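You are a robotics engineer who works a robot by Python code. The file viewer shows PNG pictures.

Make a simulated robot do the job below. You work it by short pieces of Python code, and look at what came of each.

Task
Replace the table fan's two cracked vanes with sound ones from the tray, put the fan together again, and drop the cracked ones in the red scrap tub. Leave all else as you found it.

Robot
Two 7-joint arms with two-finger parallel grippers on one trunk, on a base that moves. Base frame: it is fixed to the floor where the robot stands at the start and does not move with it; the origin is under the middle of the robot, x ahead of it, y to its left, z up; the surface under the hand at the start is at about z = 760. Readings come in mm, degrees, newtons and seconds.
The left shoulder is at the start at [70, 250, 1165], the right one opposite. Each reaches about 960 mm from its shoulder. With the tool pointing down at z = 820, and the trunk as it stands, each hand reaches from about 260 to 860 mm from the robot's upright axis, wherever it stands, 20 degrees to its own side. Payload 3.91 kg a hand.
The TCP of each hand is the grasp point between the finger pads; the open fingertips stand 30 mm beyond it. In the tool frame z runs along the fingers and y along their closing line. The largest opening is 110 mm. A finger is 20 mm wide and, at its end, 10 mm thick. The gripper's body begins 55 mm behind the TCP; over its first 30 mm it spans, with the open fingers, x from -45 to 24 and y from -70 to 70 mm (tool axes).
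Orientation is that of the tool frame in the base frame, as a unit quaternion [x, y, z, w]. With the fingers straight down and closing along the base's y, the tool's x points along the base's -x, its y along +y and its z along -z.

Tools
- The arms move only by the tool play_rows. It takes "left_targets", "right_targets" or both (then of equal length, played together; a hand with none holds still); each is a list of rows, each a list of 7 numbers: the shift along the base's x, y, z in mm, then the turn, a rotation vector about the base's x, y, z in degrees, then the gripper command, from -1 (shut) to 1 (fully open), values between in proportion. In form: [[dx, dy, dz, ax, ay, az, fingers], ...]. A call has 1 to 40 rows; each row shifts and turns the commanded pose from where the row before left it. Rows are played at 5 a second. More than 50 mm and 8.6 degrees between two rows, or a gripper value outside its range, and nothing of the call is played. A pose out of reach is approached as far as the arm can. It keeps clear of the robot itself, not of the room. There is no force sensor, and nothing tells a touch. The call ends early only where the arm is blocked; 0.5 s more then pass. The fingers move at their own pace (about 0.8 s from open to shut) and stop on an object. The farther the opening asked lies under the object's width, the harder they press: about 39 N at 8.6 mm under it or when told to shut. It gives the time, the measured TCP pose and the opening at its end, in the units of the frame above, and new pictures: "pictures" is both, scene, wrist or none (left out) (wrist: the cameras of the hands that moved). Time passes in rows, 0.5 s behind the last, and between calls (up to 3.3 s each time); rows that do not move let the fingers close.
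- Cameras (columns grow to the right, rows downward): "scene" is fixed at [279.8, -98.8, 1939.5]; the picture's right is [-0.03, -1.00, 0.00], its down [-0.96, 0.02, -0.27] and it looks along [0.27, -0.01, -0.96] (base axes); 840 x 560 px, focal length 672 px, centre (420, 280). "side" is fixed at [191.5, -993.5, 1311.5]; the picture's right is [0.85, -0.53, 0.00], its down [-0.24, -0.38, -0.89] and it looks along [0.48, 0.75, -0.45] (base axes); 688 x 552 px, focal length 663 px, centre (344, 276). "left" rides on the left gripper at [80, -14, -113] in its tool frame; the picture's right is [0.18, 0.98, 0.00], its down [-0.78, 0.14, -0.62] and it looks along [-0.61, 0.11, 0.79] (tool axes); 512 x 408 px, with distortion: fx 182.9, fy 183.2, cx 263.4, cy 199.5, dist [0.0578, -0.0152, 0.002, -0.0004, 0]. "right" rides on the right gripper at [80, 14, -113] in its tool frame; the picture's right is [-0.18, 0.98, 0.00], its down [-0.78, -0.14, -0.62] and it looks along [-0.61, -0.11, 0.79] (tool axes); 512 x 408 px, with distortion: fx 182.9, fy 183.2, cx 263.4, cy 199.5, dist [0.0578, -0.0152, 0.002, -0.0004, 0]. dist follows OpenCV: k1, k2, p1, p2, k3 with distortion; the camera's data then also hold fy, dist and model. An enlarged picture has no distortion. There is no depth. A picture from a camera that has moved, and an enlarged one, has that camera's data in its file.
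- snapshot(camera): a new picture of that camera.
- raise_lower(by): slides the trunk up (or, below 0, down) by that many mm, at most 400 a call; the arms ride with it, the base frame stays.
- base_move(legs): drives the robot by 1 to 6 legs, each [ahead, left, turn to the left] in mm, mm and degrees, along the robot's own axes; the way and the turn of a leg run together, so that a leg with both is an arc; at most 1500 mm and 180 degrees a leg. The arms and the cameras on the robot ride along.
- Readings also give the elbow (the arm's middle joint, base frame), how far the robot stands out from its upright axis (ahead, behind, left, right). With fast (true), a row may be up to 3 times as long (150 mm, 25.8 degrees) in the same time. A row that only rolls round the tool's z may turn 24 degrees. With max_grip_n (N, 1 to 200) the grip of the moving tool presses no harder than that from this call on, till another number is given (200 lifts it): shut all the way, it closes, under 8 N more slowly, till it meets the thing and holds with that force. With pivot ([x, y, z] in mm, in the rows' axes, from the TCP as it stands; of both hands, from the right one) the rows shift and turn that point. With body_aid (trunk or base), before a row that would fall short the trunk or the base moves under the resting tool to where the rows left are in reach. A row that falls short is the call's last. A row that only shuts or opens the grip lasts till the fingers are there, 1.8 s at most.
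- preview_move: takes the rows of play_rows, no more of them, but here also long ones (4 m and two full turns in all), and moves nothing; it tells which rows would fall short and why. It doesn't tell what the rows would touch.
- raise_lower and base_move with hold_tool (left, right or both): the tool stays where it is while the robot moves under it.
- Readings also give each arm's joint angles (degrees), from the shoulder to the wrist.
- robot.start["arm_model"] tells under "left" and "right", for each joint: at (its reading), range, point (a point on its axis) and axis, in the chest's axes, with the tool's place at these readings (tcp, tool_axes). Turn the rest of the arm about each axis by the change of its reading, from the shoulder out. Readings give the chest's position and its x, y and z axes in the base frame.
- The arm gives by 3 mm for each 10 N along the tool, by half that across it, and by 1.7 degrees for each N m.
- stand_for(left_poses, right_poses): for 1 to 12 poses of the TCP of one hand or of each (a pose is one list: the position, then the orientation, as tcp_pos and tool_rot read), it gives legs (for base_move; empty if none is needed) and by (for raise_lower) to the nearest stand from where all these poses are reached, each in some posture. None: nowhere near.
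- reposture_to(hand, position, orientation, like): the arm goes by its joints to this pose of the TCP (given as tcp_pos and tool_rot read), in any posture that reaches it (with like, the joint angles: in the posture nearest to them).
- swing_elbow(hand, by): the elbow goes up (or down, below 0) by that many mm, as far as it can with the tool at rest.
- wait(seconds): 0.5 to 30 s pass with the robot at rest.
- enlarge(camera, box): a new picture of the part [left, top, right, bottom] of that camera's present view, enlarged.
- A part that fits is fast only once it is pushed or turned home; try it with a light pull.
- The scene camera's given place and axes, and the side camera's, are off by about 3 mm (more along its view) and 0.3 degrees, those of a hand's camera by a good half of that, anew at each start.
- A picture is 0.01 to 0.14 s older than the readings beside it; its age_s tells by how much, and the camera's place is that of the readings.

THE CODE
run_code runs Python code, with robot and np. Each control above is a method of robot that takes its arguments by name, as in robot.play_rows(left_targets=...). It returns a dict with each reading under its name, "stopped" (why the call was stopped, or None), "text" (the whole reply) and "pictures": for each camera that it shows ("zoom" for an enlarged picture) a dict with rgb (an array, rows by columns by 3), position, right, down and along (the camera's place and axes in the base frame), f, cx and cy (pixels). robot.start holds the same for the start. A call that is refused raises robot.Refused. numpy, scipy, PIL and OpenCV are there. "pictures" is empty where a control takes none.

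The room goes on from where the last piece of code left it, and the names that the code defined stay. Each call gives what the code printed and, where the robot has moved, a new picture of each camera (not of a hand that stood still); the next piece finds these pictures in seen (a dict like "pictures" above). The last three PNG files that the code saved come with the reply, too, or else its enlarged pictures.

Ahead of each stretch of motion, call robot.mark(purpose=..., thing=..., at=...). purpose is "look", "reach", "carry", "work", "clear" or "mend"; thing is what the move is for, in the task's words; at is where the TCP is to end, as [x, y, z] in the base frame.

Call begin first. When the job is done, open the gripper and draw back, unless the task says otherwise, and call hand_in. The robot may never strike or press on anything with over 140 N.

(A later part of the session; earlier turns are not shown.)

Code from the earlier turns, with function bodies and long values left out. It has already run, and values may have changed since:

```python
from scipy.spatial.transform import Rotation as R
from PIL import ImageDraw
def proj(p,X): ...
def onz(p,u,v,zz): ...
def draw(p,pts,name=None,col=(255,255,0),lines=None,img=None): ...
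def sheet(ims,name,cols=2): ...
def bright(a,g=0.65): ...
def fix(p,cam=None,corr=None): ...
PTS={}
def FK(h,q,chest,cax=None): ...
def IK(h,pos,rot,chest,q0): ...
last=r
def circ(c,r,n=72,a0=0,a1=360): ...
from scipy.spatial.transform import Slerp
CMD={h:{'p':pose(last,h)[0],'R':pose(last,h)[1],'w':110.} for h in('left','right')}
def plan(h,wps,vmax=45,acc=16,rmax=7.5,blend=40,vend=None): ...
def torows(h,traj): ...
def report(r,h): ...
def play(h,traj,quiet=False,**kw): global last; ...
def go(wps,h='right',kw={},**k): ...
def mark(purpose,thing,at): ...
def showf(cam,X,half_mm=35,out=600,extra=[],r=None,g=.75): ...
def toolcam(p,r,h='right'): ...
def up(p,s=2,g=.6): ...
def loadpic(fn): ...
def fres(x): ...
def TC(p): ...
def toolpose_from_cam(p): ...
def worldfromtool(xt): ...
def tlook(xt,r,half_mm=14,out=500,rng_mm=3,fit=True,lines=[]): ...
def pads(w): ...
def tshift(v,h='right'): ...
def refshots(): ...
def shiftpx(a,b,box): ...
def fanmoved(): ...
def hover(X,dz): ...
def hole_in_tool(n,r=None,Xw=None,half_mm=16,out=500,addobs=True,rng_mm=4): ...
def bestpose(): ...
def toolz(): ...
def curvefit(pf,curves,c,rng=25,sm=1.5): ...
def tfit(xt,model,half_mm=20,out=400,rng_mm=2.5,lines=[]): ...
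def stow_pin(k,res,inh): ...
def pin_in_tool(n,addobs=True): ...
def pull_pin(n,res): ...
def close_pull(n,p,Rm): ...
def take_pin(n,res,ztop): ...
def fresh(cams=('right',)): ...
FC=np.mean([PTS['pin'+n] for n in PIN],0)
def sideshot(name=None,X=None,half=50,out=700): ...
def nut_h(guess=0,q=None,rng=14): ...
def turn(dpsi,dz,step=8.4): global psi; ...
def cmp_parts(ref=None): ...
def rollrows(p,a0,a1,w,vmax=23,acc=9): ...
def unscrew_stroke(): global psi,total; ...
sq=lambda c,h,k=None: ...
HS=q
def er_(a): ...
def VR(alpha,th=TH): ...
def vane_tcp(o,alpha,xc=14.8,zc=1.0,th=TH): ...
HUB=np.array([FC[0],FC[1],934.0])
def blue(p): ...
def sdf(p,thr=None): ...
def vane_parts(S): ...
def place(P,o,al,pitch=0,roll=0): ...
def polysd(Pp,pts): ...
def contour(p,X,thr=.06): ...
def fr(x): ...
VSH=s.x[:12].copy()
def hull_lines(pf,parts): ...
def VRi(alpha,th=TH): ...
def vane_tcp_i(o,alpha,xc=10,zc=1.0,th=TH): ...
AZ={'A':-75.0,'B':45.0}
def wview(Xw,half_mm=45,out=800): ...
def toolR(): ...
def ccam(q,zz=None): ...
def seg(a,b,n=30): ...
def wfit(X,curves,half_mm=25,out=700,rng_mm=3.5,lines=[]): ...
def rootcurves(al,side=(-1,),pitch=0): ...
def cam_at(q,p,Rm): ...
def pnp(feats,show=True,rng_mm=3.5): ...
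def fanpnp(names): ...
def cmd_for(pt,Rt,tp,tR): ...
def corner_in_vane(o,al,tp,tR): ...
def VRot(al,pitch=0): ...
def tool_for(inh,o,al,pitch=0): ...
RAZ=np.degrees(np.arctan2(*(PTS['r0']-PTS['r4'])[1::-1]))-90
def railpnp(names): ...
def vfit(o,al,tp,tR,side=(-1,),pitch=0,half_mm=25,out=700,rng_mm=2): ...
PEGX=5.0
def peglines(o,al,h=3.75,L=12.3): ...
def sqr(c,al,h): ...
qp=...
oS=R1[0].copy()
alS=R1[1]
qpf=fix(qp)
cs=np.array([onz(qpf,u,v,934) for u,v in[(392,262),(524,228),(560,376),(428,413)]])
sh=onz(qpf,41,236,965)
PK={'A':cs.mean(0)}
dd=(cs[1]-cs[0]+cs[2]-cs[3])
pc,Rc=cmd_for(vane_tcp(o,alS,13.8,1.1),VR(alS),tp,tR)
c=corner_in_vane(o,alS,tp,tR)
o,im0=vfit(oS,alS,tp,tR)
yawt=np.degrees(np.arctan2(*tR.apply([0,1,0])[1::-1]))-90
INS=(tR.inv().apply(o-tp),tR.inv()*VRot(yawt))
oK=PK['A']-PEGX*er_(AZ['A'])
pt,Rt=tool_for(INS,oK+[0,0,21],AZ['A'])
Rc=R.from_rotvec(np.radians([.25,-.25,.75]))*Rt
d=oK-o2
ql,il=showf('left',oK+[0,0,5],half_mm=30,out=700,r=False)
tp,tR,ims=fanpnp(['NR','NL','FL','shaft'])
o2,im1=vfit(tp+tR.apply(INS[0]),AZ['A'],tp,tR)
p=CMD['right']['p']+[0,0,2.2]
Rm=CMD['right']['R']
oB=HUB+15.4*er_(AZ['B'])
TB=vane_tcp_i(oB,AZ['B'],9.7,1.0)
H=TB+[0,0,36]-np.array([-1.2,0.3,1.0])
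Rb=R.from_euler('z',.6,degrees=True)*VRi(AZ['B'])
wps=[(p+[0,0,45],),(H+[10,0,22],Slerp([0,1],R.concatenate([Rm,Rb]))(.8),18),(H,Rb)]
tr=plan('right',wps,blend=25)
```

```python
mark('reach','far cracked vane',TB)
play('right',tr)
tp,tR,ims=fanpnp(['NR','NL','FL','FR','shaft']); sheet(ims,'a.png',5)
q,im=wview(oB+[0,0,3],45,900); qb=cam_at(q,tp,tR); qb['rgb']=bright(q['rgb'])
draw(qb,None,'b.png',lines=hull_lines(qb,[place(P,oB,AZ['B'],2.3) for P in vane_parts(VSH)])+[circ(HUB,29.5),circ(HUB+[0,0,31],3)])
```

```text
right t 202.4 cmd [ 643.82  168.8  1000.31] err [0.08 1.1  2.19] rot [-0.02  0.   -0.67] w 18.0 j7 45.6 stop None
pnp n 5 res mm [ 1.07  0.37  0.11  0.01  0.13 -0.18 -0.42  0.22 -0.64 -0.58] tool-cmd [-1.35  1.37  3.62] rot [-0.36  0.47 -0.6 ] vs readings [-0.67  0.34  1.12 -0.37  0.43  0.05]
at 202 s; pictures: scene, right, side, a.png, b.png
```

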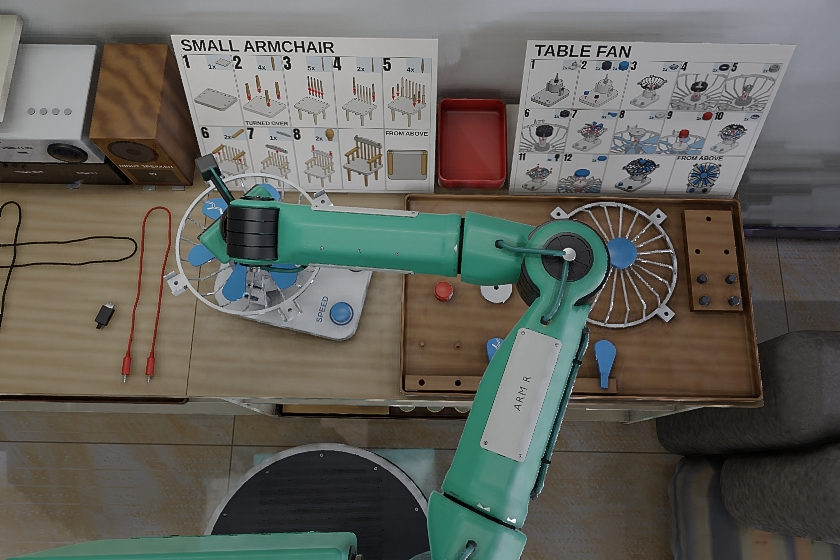

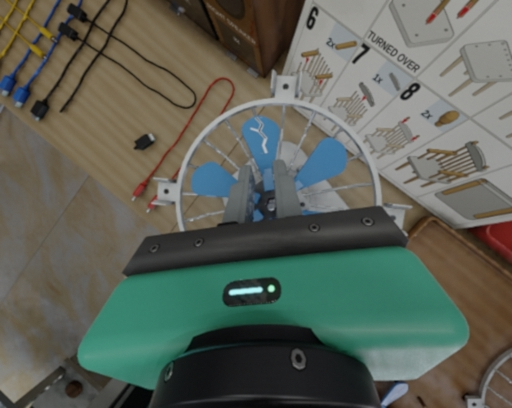

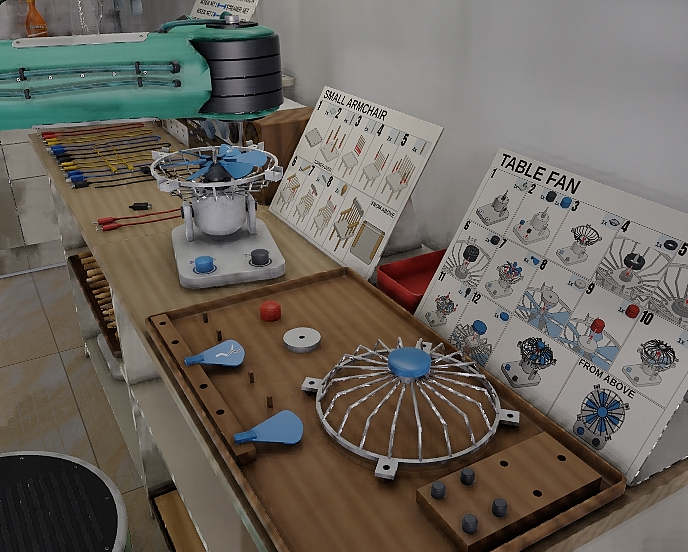

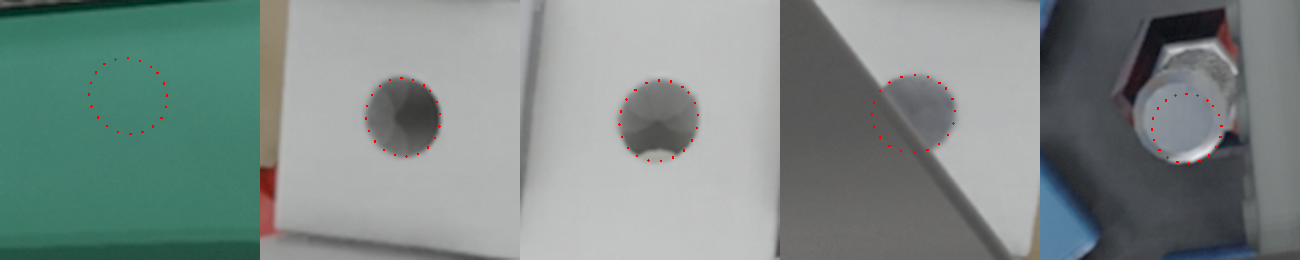

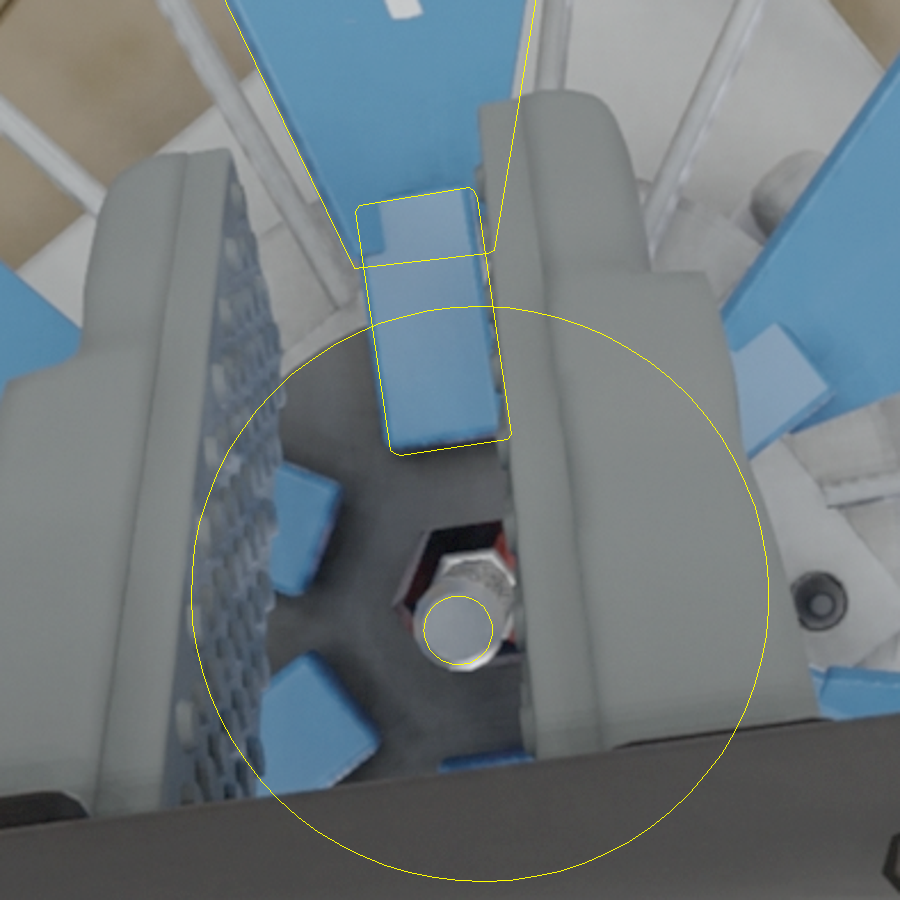

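```python
SHAFTM=[circ([0,0,0],2.95,60),circ([0,0,-1.6],3.95,60)]
tp,tR,ims=fanpnp(['NL','FL','FR','shaft'])
o,im=vfit(oB+[0,0,.4],AZ['B'],tp,tR,side=(1,),pitch=2.3); print('root',o-oB,'corner',corner_in_vane(o-[0,0,.4],AZ['B'],tp,tR))
sheet(ims,'a.png',4); im.save('b.png')
```

```text
pnp n 4 res mm [-0.01  0.02 -0.01  0.    0.    0.04  0.01 -0.05] tool-cmd [-1.89  0.88  3.32] rot [-0.03  0.12 -0.66] vs readings [-1.21 -0.15  0.82 -0.04  0.08 -0.02]
root [-0.42  0.37  0.4 ] corner [ 9.61  0.16 39.3 ]
at 202 s; pictures: a.png, b.png
```

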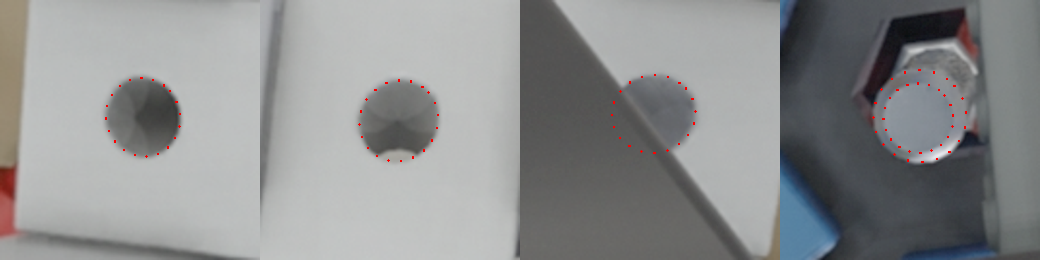

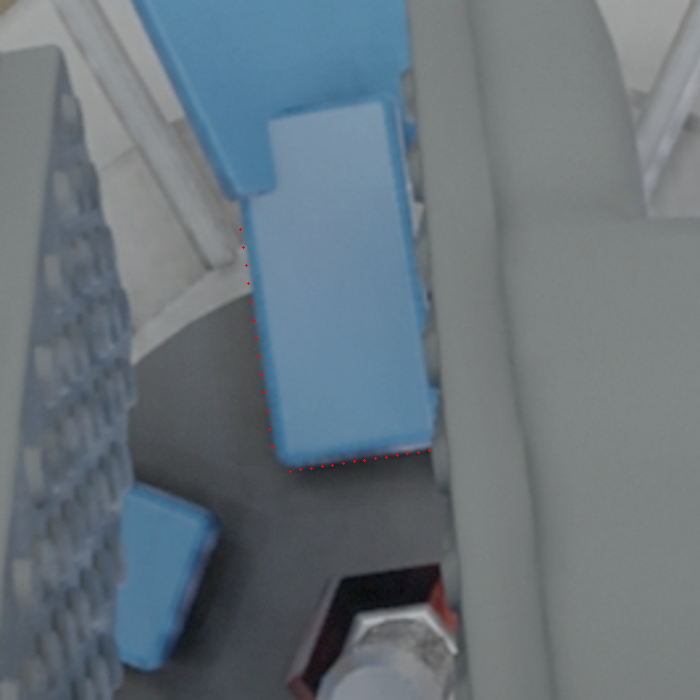

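```python
oB2=o-[0,0,.4]-0.25*er_(AZ['B']+90)+0.2*er_(AZ['B'])
pc,Rc=cmd_for(vane_tcp_i(oB2,AZ['B'],9.7,1.6),VRi(AZ['B']),tp,tR)
go([(pc+[0,0,25],Rc),(pc,)],acc=5,vmax=12,blend=5)
tp,tR,ims=fanpnp(['NL','FL','shaft'])
o,im0=vfit(oB2+[0,0,.4],AZ['B'],tp,tR,side=(1,),pitch=2.3); c=corner_in_vane(oB2,AZ['B'],tp,tR); print('root',o-oB2,'corner',c)
sheet(ims,'a.png',4); im0.save('b.png')
assert abs(c[0]-9.7)<1.2 and abs(c[1])<1.2 and .5<c[2]<2.6
p=CMD['right']['p']-c[1]*er_(AZ['B']+90)-[0,0,max(0,c[2]-1.7)]; Rm=CMD['right']['R']
mark('work','lift the far cracked vane out of the hub',p+[0,0,30])
play('right',[(p,Rm,0)]*4)
tp,tR,ims=fanpnp(['NL','FL','shaft'])
o,im0=vfit(oB2+[0,0,.6],AZ['B'],tp,tR,side=(1,),pitch=2.3); print('root',o-oB2,'corner',corner_in_vane(oB2,AZ['B'],tp,tR))
INB=(tR.inv().apply(o-tp),tR.inv()*VRot(AZ['B'],2.3))
assert 9<last['right_grip_width']<13
play('right',[(p+[0,0,d],Rm,0) for d in(1,3,6,10,15,22,31,40,45)]); fanmoved()
tp,tR,ims=fanpnp(['NL','FL','FR'])
o2,im1=vfit(tp+tR.apply(INB[0]),AZ['B'],tp,tR,side=(1,),pitch=2.3); print('in hand change',tR.inv().apply(o2-tp)-INB[0])
sheet([im0,im1],'b.png')
```

```text
right t 203.8 cmd [644.26 168.69 962.59] err [0.14 1.11 1.41] rot [ 0.02  0.15 -0.6 ] w 18.1 j7 46.6 stop None
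pnp n 3 res mm [-0.03  0.02  0.02  0.   -0.   -0.01] tool-cmd [-2.07  0.73  3.88] rot [ 0.02  0.24 -0.65] vs readings [-1.72 -0.12  1.92  0.05  0.08  0.  ]
root [0.05 0.34 0.4 ] corner [9.44 0.09 2.16]
right t 205.2 cmd [644.33 168.62 962.13] err [0.37 1.18 1.47] rot [ 0.02  0.15 -0.6 ] w 10.8 j7 46.6 stop None
pnp n 3 res mm [-0.02  0.01  0.01  0.    0.   -0.  ] tool-cmd [-1.74  0.87  3.45] rot [ 0.01  0.18 -0.63] vs readings [-1.67 -0.07  1.44  0.05  0.06  0.01]
root [-0.21 -0.07  0.6 ] corner [ 9.79 -0.16  1.28]
right t 207.4 cmd [ 644.33  168.62 1007.13] err [0.67 0.38 2.37] rot [-0.15  0.2  -0.52] w 10.8 j7 44.9 stop None
fan base shift mm: [(array([-0.08,  0.01]), 0.98), (array([-0.08,  0.01]), 0.99), (array([-0.14,  0.06]), 0.97)]
pnp n 3 res mm [-0.13  0.12  0.27  0.07 -0.06 -0.22] tool-cmd [ 1.28 -0.99  0.86] rot [ 1.3   1.33 -0.02] vs readings [ 1.3  -1.83 -2.32  1.42  1.1   0.52]
in hand change [-0.09 -2.03  0.01]
at 207 s; pictures: scene, right, side, a.png, b.png
```

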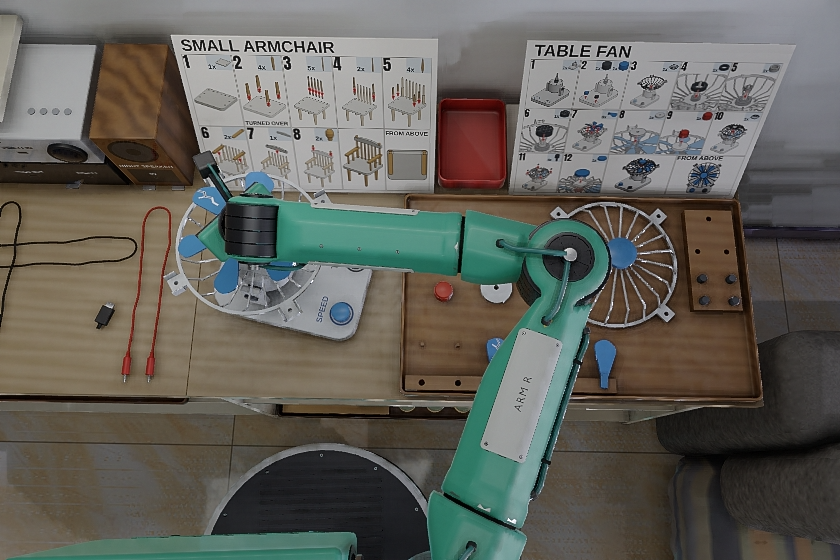

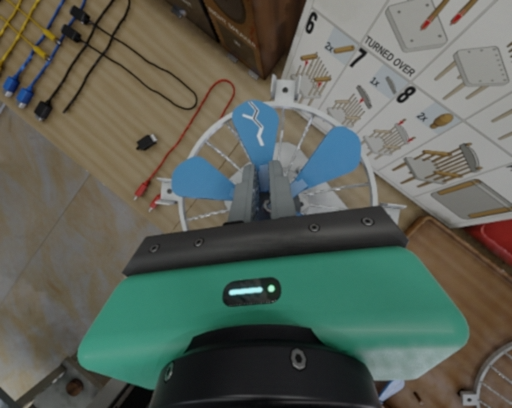

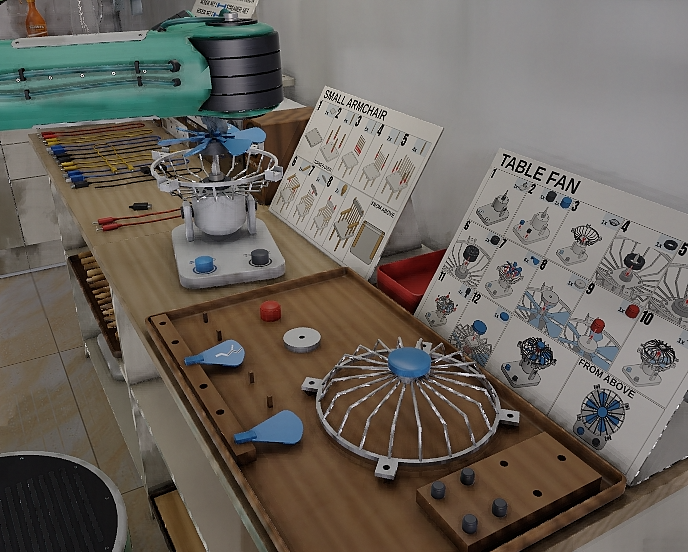

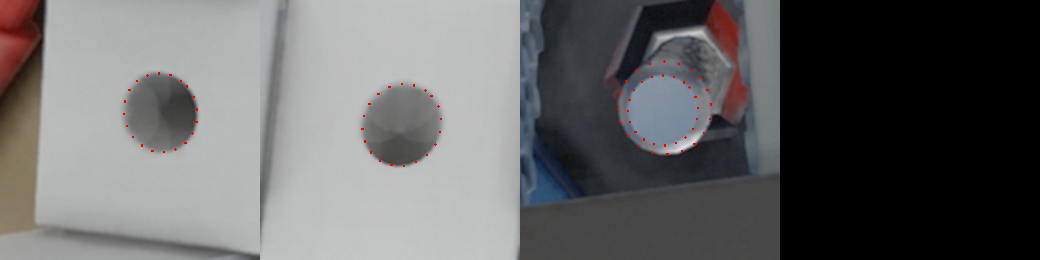

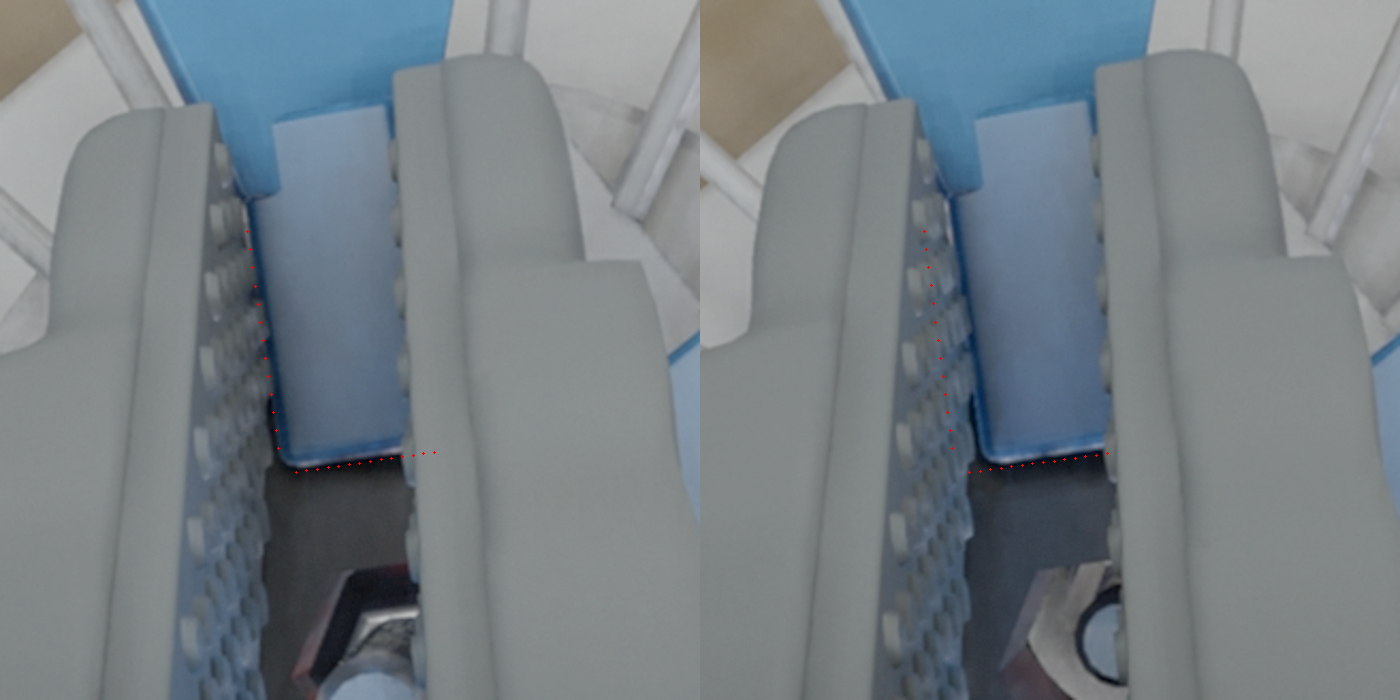

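```python
qs,is_=showf('side',HUB+[0,0,18],half_mm=62,out=950,r=False,extra=[circ(HUB+[0,0,31],3),circ(HUB,29.5,a0=150,a1=340)]); is_.save('a.png'); LIFT_S=qs
ql,il=showf('left',HUB+[0,0,25],half_mm=62,out=950,r=False); il.save('b.png')
q,im=wview(HUB+[0,0,45],40,900); im.save('c.png')
```

```text
at 207 s; pictures: a.png, b.png, c.png
```

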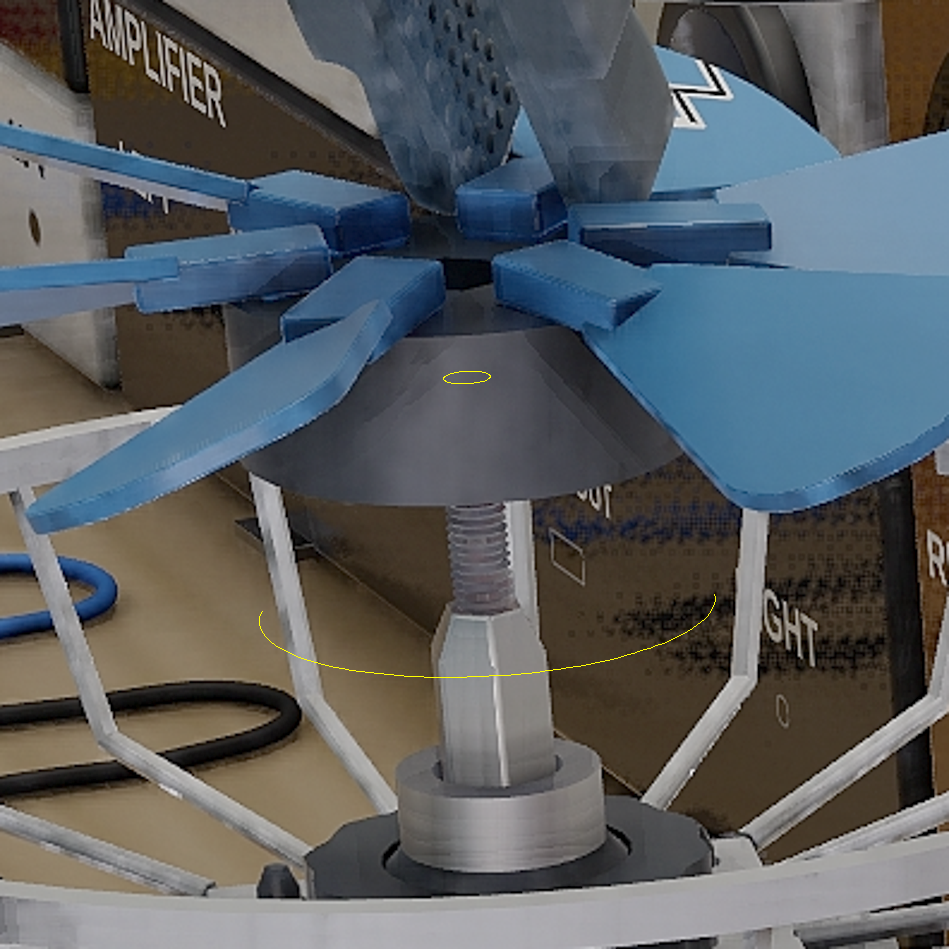

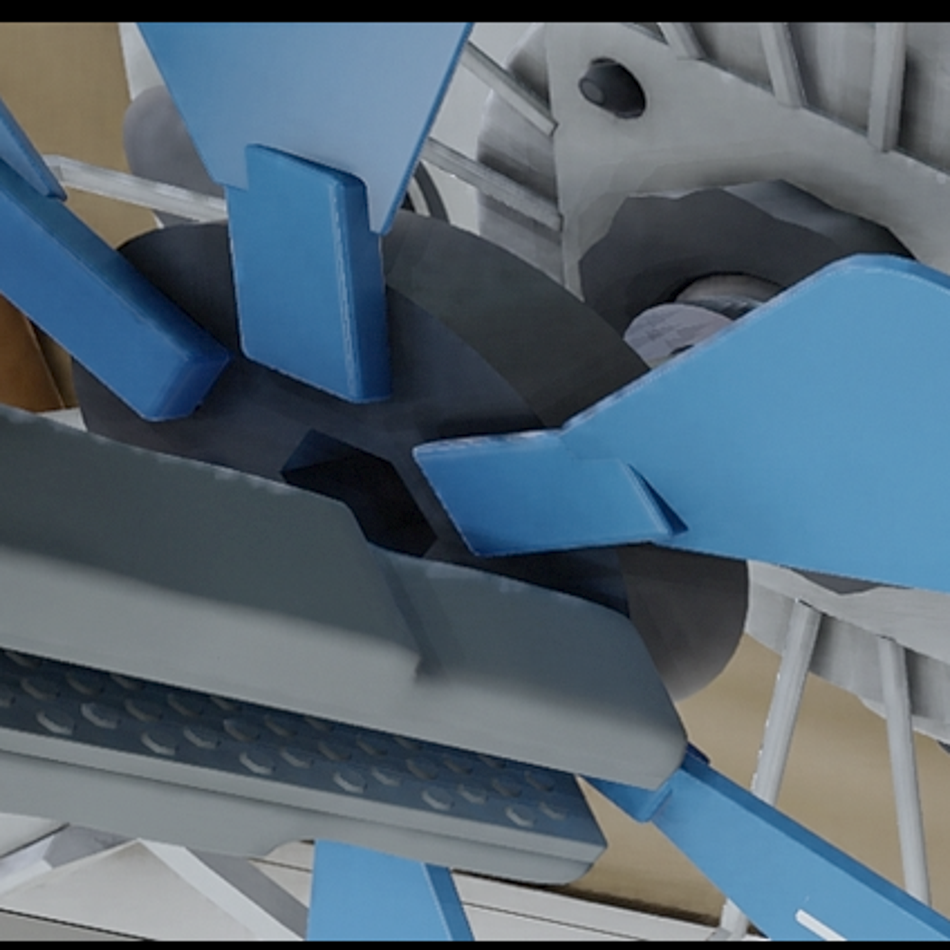

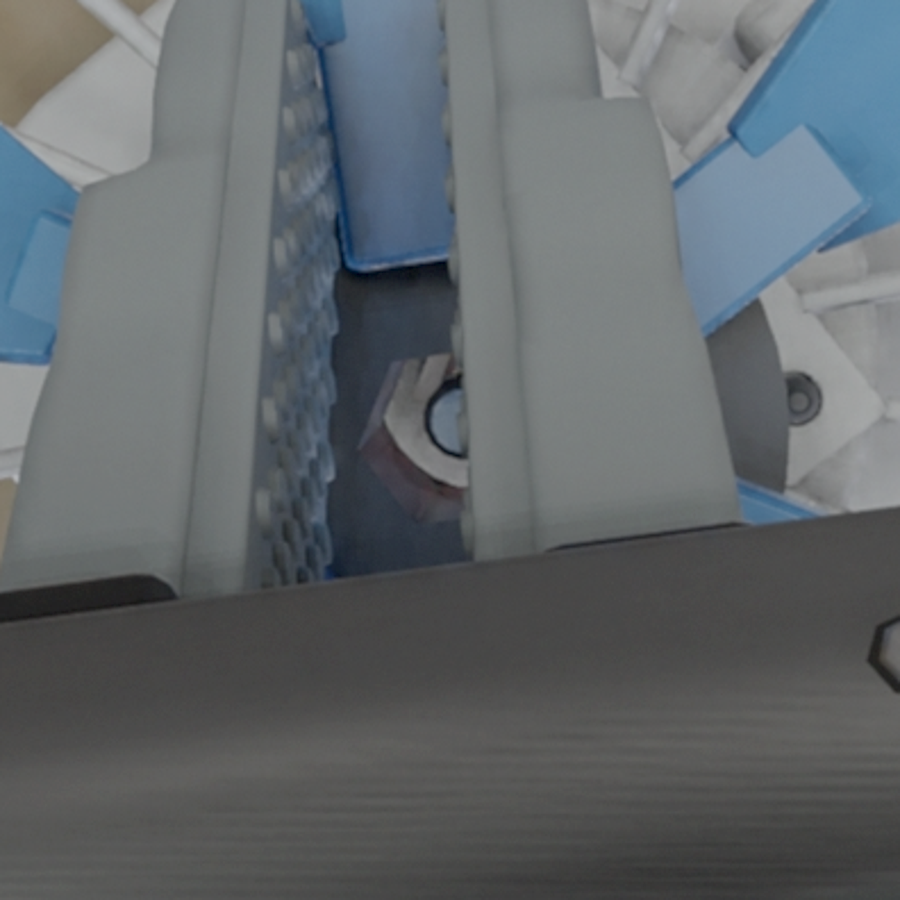

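```python
pB=p.copy(); RB=Rm
mark('mend','hub back down on its shaft',pB)
go([(pB+[0,0,12],)],acc=2.5,vmax=6)
qs,is_=showf('side',HUB+[0,0,5],half_mm=62,out=900,r=False); is_.save('a.png')
tp,tR,ims=fanpnp(['NL','FL']); q,im=wview(HUB+10*er_(45)+[0,0,15],35,700); im.save('b.png')
```

```text
right t 209.3 cmd [644.33 168.62 974.13] err [-0.63  0.08  1.47] rot [-0.15  0.2  -0.52] w 10.7 j7 46.1 stop None
pnp n 2 res mm [-0.02 -0.01  0.02  0.02] tool-cmd [-2.02  0.55  3.  ] rot [-0.07  0.3  -0.64] vs readings [-0.72  0.4   0.62  0.04  0.09 -0.13]
at 209 s; pictures: scene, right, side, a.png, b.png
```

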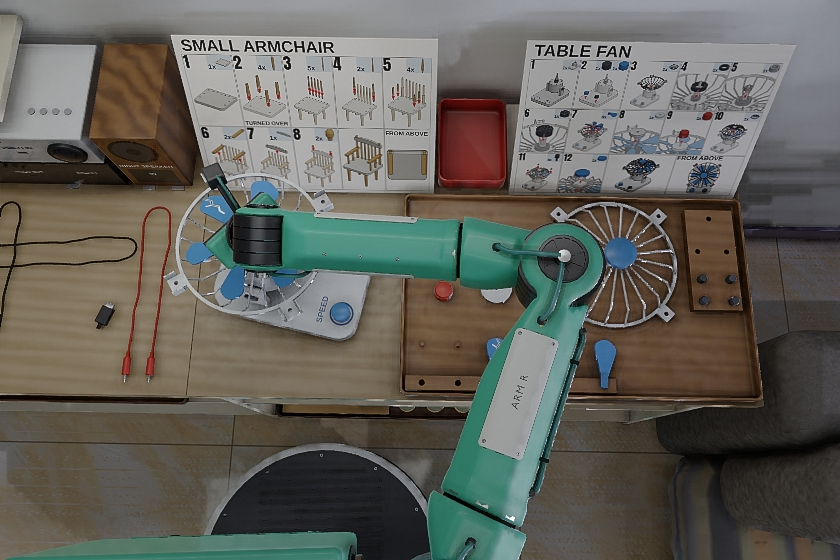

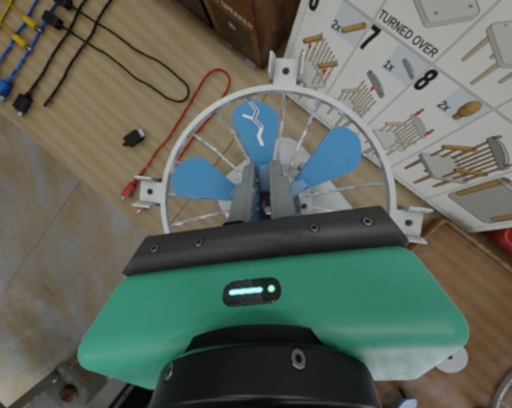

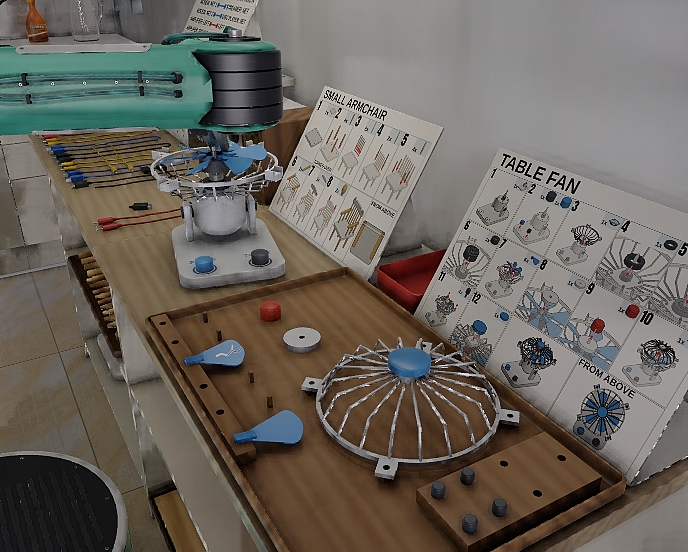

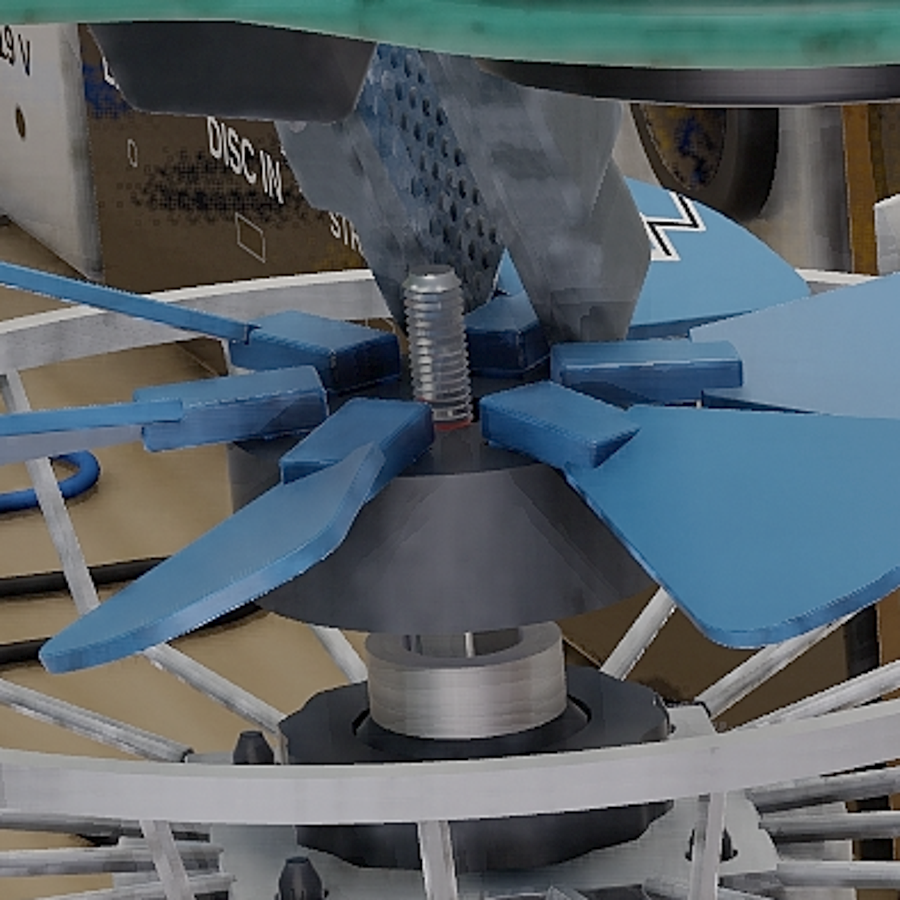

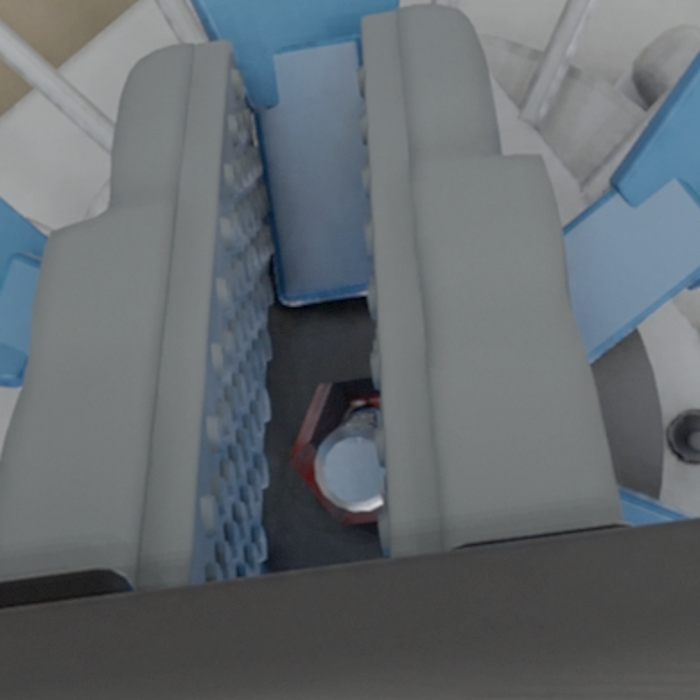

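```python
def hub_h(g=0):
    q,im=showf('side',HUB+[0,0,-5],half_mm=45,out=700,r=False); pf=fix(q); a0=np.degrees(np.arctan2(-1151,-440)); X=HUB+[0,0,g]
    uv,P=curvefit(pf,[circ(X-[0,0,22],29.6,80,a0-35,a0+35),circ(X,29.6,40,a0-15,a0+15)],X,rng=30,sm=1.5)
    k=proj(pf,X+[0,0,1])-proj(pf,X); d=ImageDraw.Draw(im)
    for u,v in P[::3]: d.ellipse([u-.7,v-.7,u+.7,v+.7],fill=(255,255,0))
    return g+(uv-proj(pf,X))[1]/k[1],im
go([(pB+[0,0,-0.6],)],acc=2.5,vmax=5)
tp,tR,ims=fanpnp(['NL','FL']); h,i0=hub_h(); print('hub height',h)
piv=tp+tR.apply(INB[0]+INB[1].apply([5,0,-6]))-(tp-CMD['right']['p'])
dR=R.from_rotvec(-np.radians(2.5)*er_(AZ['B']+90))
p1=piv+dR.apply(CMD['right']['p']-piv)+[0,0,.8]; R1_=dR*CMD['right']['R']
mark('mend','ease the far cracked vane out, leaving the hub',p1+[0,0,20])
play('right',[((CMD['right']['p']+p1)/2,Slerp([0,1],R.concatenate([CMD['right']['R'],R1_]))(.5),0),(p1,R1_,0)]+[(p1+[0,0,d],R1_,0) for d in(1,2.5,4,5.5)])
tp,tR,ims=fanpnp(['NL','FL']); h,i1=hub_h(2); print('hub height',h)
sheet([i0,i1],'a.png'); q,im=wview(HUB+15*er_(45)+[0,0,10],30,700); im.save('b.png')
```

```text
right t 210.8 cmd [644.33 168.62 961.53] err [-1.33  0.38  3.67] rot [-0.04  0.01 -0.65] w 10.7 j7 46.4 stop None
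pnp n 2 res mm [-0.01  0.    0.01  0.  ] tool-cmd [-1.64  0.64  4.27] rot [-0.04  0.06 -0.68] vs readings [-0.52  0.16  0.66  0.02  0.03 -0.02]
hub height 1.6221185703161802
right t 212.4 cmd [643.18 167.49 967.63] err [-0.28 -0.49  3.37] rot [-0.11  0.41 -0.79] w 10.7 j7 48.0 stop None
pnp n 2 res mm [-0.01  0.01 -0.   -0.  ] tool-cmd [-2.17  0.3   3.37] rot [-0.07  0.47 -0.71] vs readings [-1.42  0.12  0.73  0.02  0.03  0.04]
hub height 0.24853507744070025
at 212 s; pictures: scene, right, side, a.png, b.png
```

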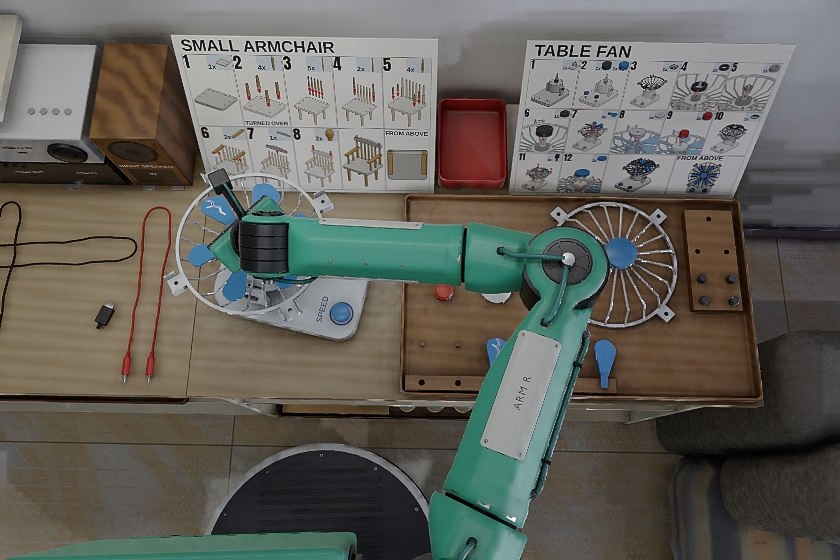

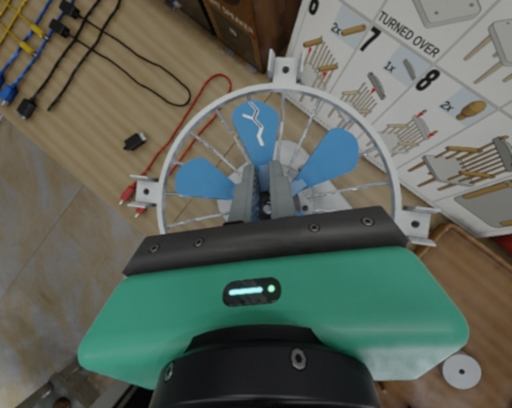

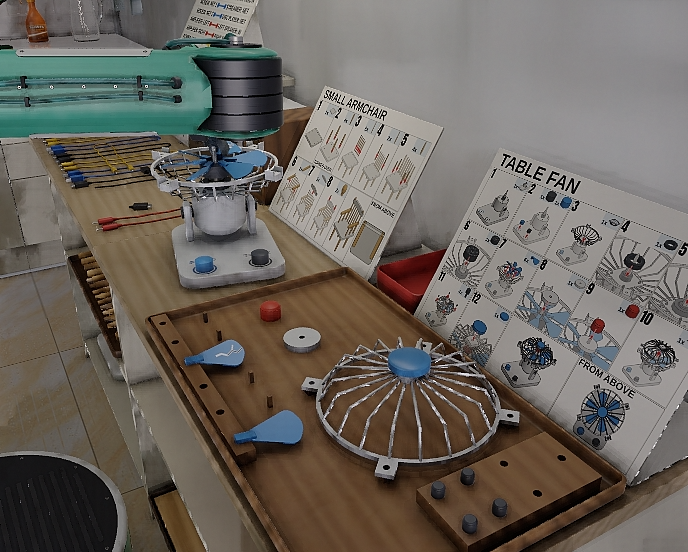

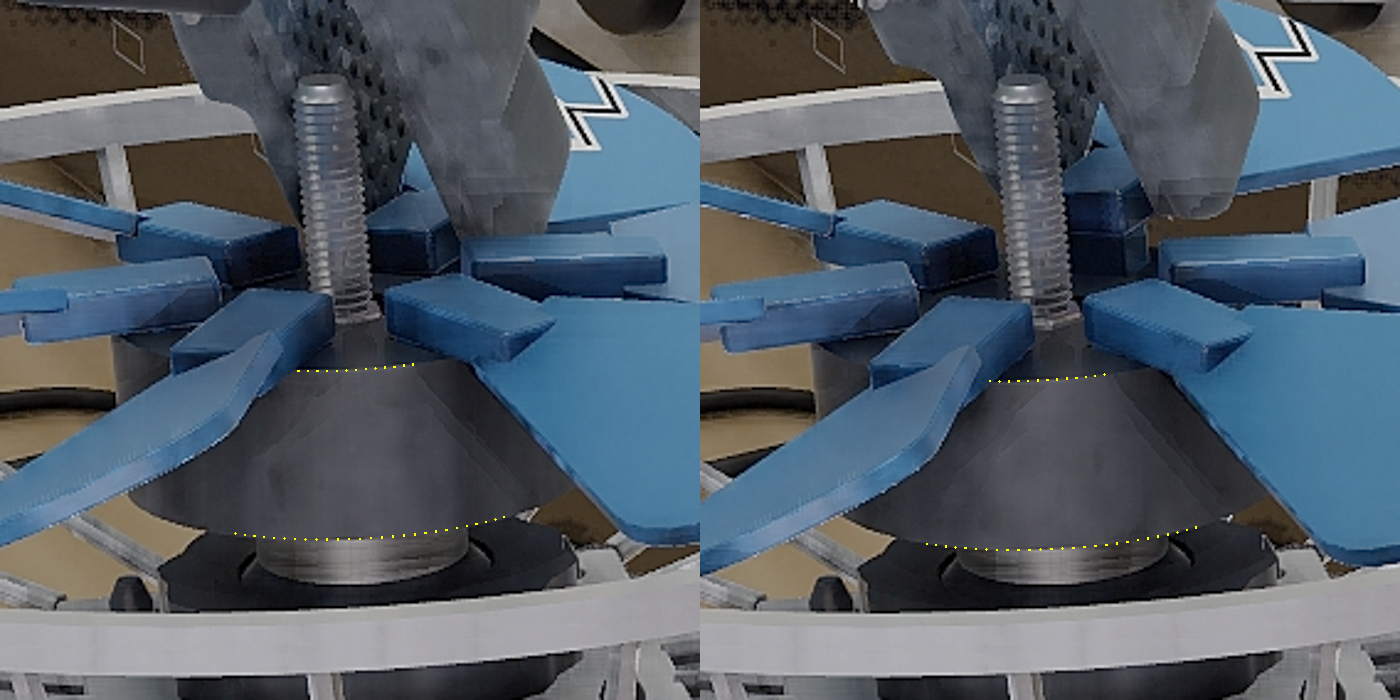

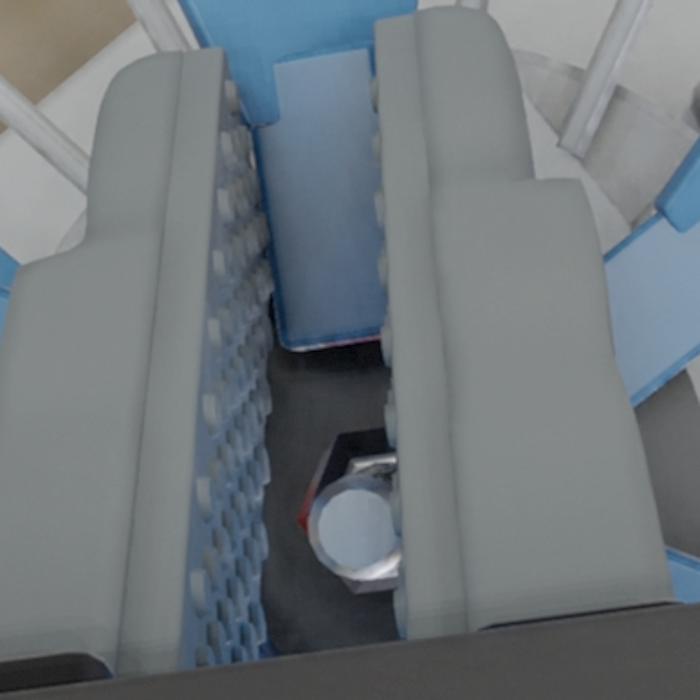

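```python
play('right',[(p1+[0,0,d],R1_,0) for d in(7.5,10,13,16,19)])
h,i1=hub_h(1); print('hub height',h); assert abs(h)<.8
hh=None; pf=fix(HS); a0=np.degrees(np.arctan2(-1151,-440)); uv,P=curvefit(pf,[circ(HUB-[0,0,22],29.6,80,a0-35,a0+35),circ(HUB,29.6,40,a0-15,a0+15)],HUB,rng=20,sm=1.5); print('hub height before the mishap',(uv-proj(pf,HUB))[1]/(proj(pf,HUB+[0,0,1])-proj(pf,HUB))[1])
i1.save('a.png')
oP=PTS['r4']-PEGX*er_(RAZ); pt,Rt=tool_for(INB,oP+[0,0,24],RAZ)
H=pt-np.array([-1.2,0.3,3]); Rc=R.from_euler('z',.7,degrees=True)*Rt
p=CMD['right']['p'].copy()
mid=Slerp([0,1],R.concatenate([CMD['right']['R'],Rc]))
wps=[(p+[0,0,60],),([545,-140,1030],mid(.55)),(H+[15,0,75],Rc),(H,)]
tr=plan('right',wps,blend=45,acc=12,vmax=42,vend=7); print(len(tr),robot.preview_move(right_targets=torows('right',tr))['text'])
q=np.array(last['right_joint angles']); ch=np.array(last['chest position'])
for a,b,_ in tr[::2]+[tr[-1]]:
    q,e=IK('right',a,b,ch,q); print(a.round(0),q.round(0),round(e,1),FK('right',q,ch)[2][3].round(0))
```

```text
right t 213.8 cmd [643.18 167.49 981.13] err [-0.58  2.21  2.77] rot [-0.11  0.41 -0.79] w 10.7 j7 47.5 stop None
hub height 0.2488294441888128
hub height before the mishap 0.31732615847799983
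22 every row is in reach
[643. 167. 989.] [  90.   27.  -94.  110. -117.   58.   46.] 0.0 [ 496. -279. 1163.]
[ 641.  161. 1034.] [  94.   28.  -91.  111. -112.   60.   44.] 0.0 [ 491. -286. 1187.]
[ 618.   88. 1038.] [  95.   39.  -91.  120. -114.   63.   50.] 0.0 [ 455. -348. 1189.]
[ 592.    8. 1035.] [  95.   51.  -91.  129. -115.   65.   53.] 0.0 [ 399. -411. 1184.]
[ 567.  -71. 1033.] [  94.   64.  -91.  135. -115.   66.   52.] 0.0 [ 325. -464. 1177.]
[ 539. -147. 1023.] [  93.   77.  -91.  139. -115.   64.   49.] 0.0 [ 237. -500. 1167.]
[ 503. -213.  989.] [  89.   91.  -94.  142. -120.   59.   47.] 0.0 [ 144. -514. 1160.]
[ 466. -278.  952.] [  84.  103.  -98.  142. -126.   51.   45.] 0.0 [  58. -508. 1165.]
[ 430. -340.  916.] [  81.  113. -104.  139. -130.   43.   43.] 0.0 [  -5. -491. 1177.]
[ 414. -355.  869.] [  82.  113. -114.  136. -141.   37.   48.] 0.0 [ -10. -489. 1172.]
[ 408. -355.  839.] [  85.  112. -122.  135. -148.   35.   52.] 0.0 [  -5. -491. 1162.]
[ 407. -355.  834.] [  86.  112. -124.  134. -149.   34.   52.] 0.0 [  -5. -491. 1158.]
at 214 s; pictures: scene, right, side, a.png
```

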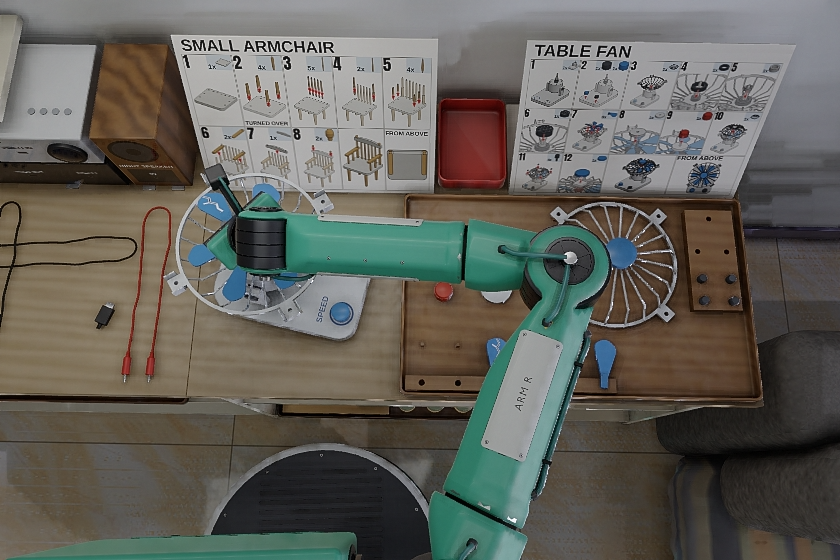

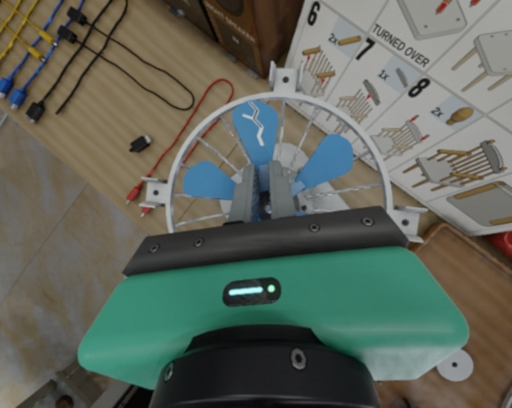

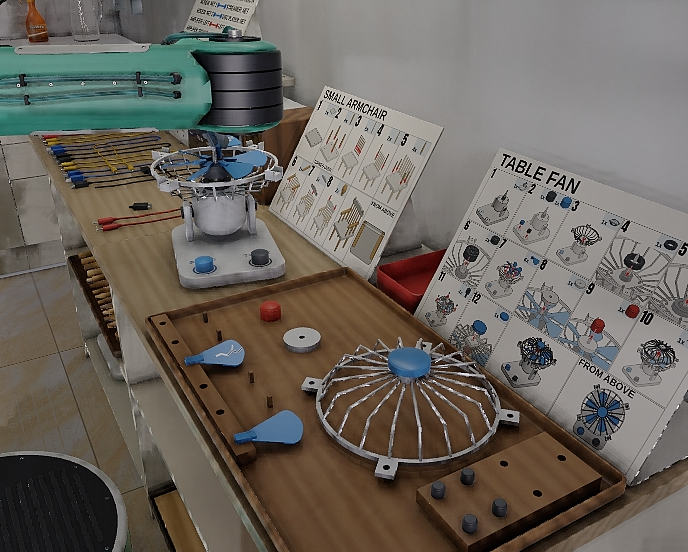

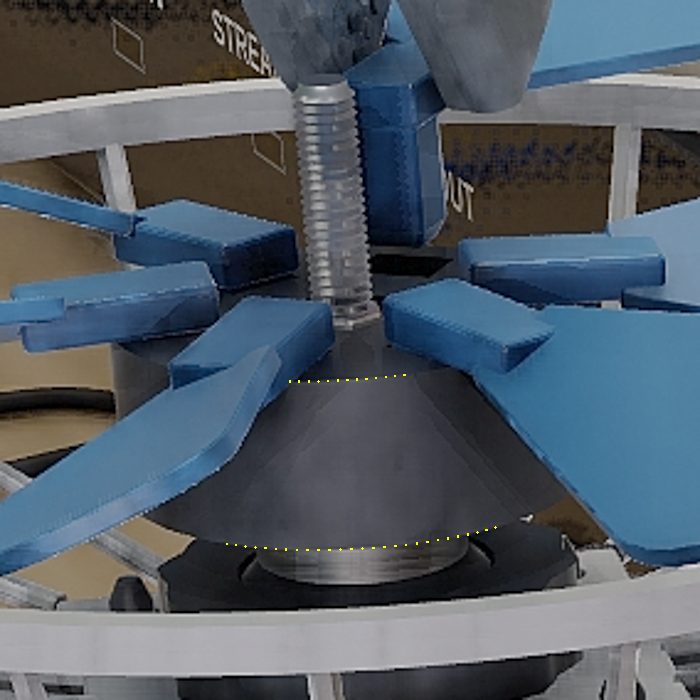

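```python
wps=[(p+[0,0,60],),([590,-170,1020],mid(.55)),(H+[45,0,80],Rc),(H+[0,0,25],),(H,)]
tr=plan('right',wps,blend=45,acc=12,vmax=42,vend=7); print(robot.preview_move(right_targets=torows('right',tr))['text'])
mark('carry','cracked vane to a free hole of the rail',pt-[0,0,24])
play('right',tr)
tp,tR,ims=railpnp(['r3','r0']); sheet(ims,'a.png',3)
o2=tp+tR.apply(INB[0]); print('root',o2-oP,'rot',np.degrees((tR*INB[1]*VRot(RAZ).inv()).as_rotvec()))
_,im1=vfit(o2,RAZ,tp,tR,side=(1,),rng_mm=.6)
qs,is_=showf('side',oP+[6,0,12],half_mm=22,out=700,r=False,extra=[circ(PTS['r4'],5.42)]+peglines(o2,RAZ,4)); sheet([im1,is_],'b.png')
qp,ip=showf('scene',HUB+5*er_(45),half_mm=35,out=900,r=False,g=.5); ip.save('c.png')
```

```text
every row is in reach
right t 219.5 cmd [ 406.96 -354.83  834.19] err [-0.86  1.13  2.91] rot [ 0.3   0.09 -0.81] w 10.7 j7 54.2 stop None
pnp n 2 res mm [ 0.03  0.01 -0.01 -0.  ] tool-cmd [-2.48 -0.94  2.59] rot [ 0.35  0.13 -0.78] vs readings [-1.21 -2.03  0.02  0.04  0.02 -0.02]
root [-1.35 -1.05 23.59] rot [ 0.35  0.13 -0.08]
at 219 s; pictures: scene, right, side, a.png, b.png, c.png
```

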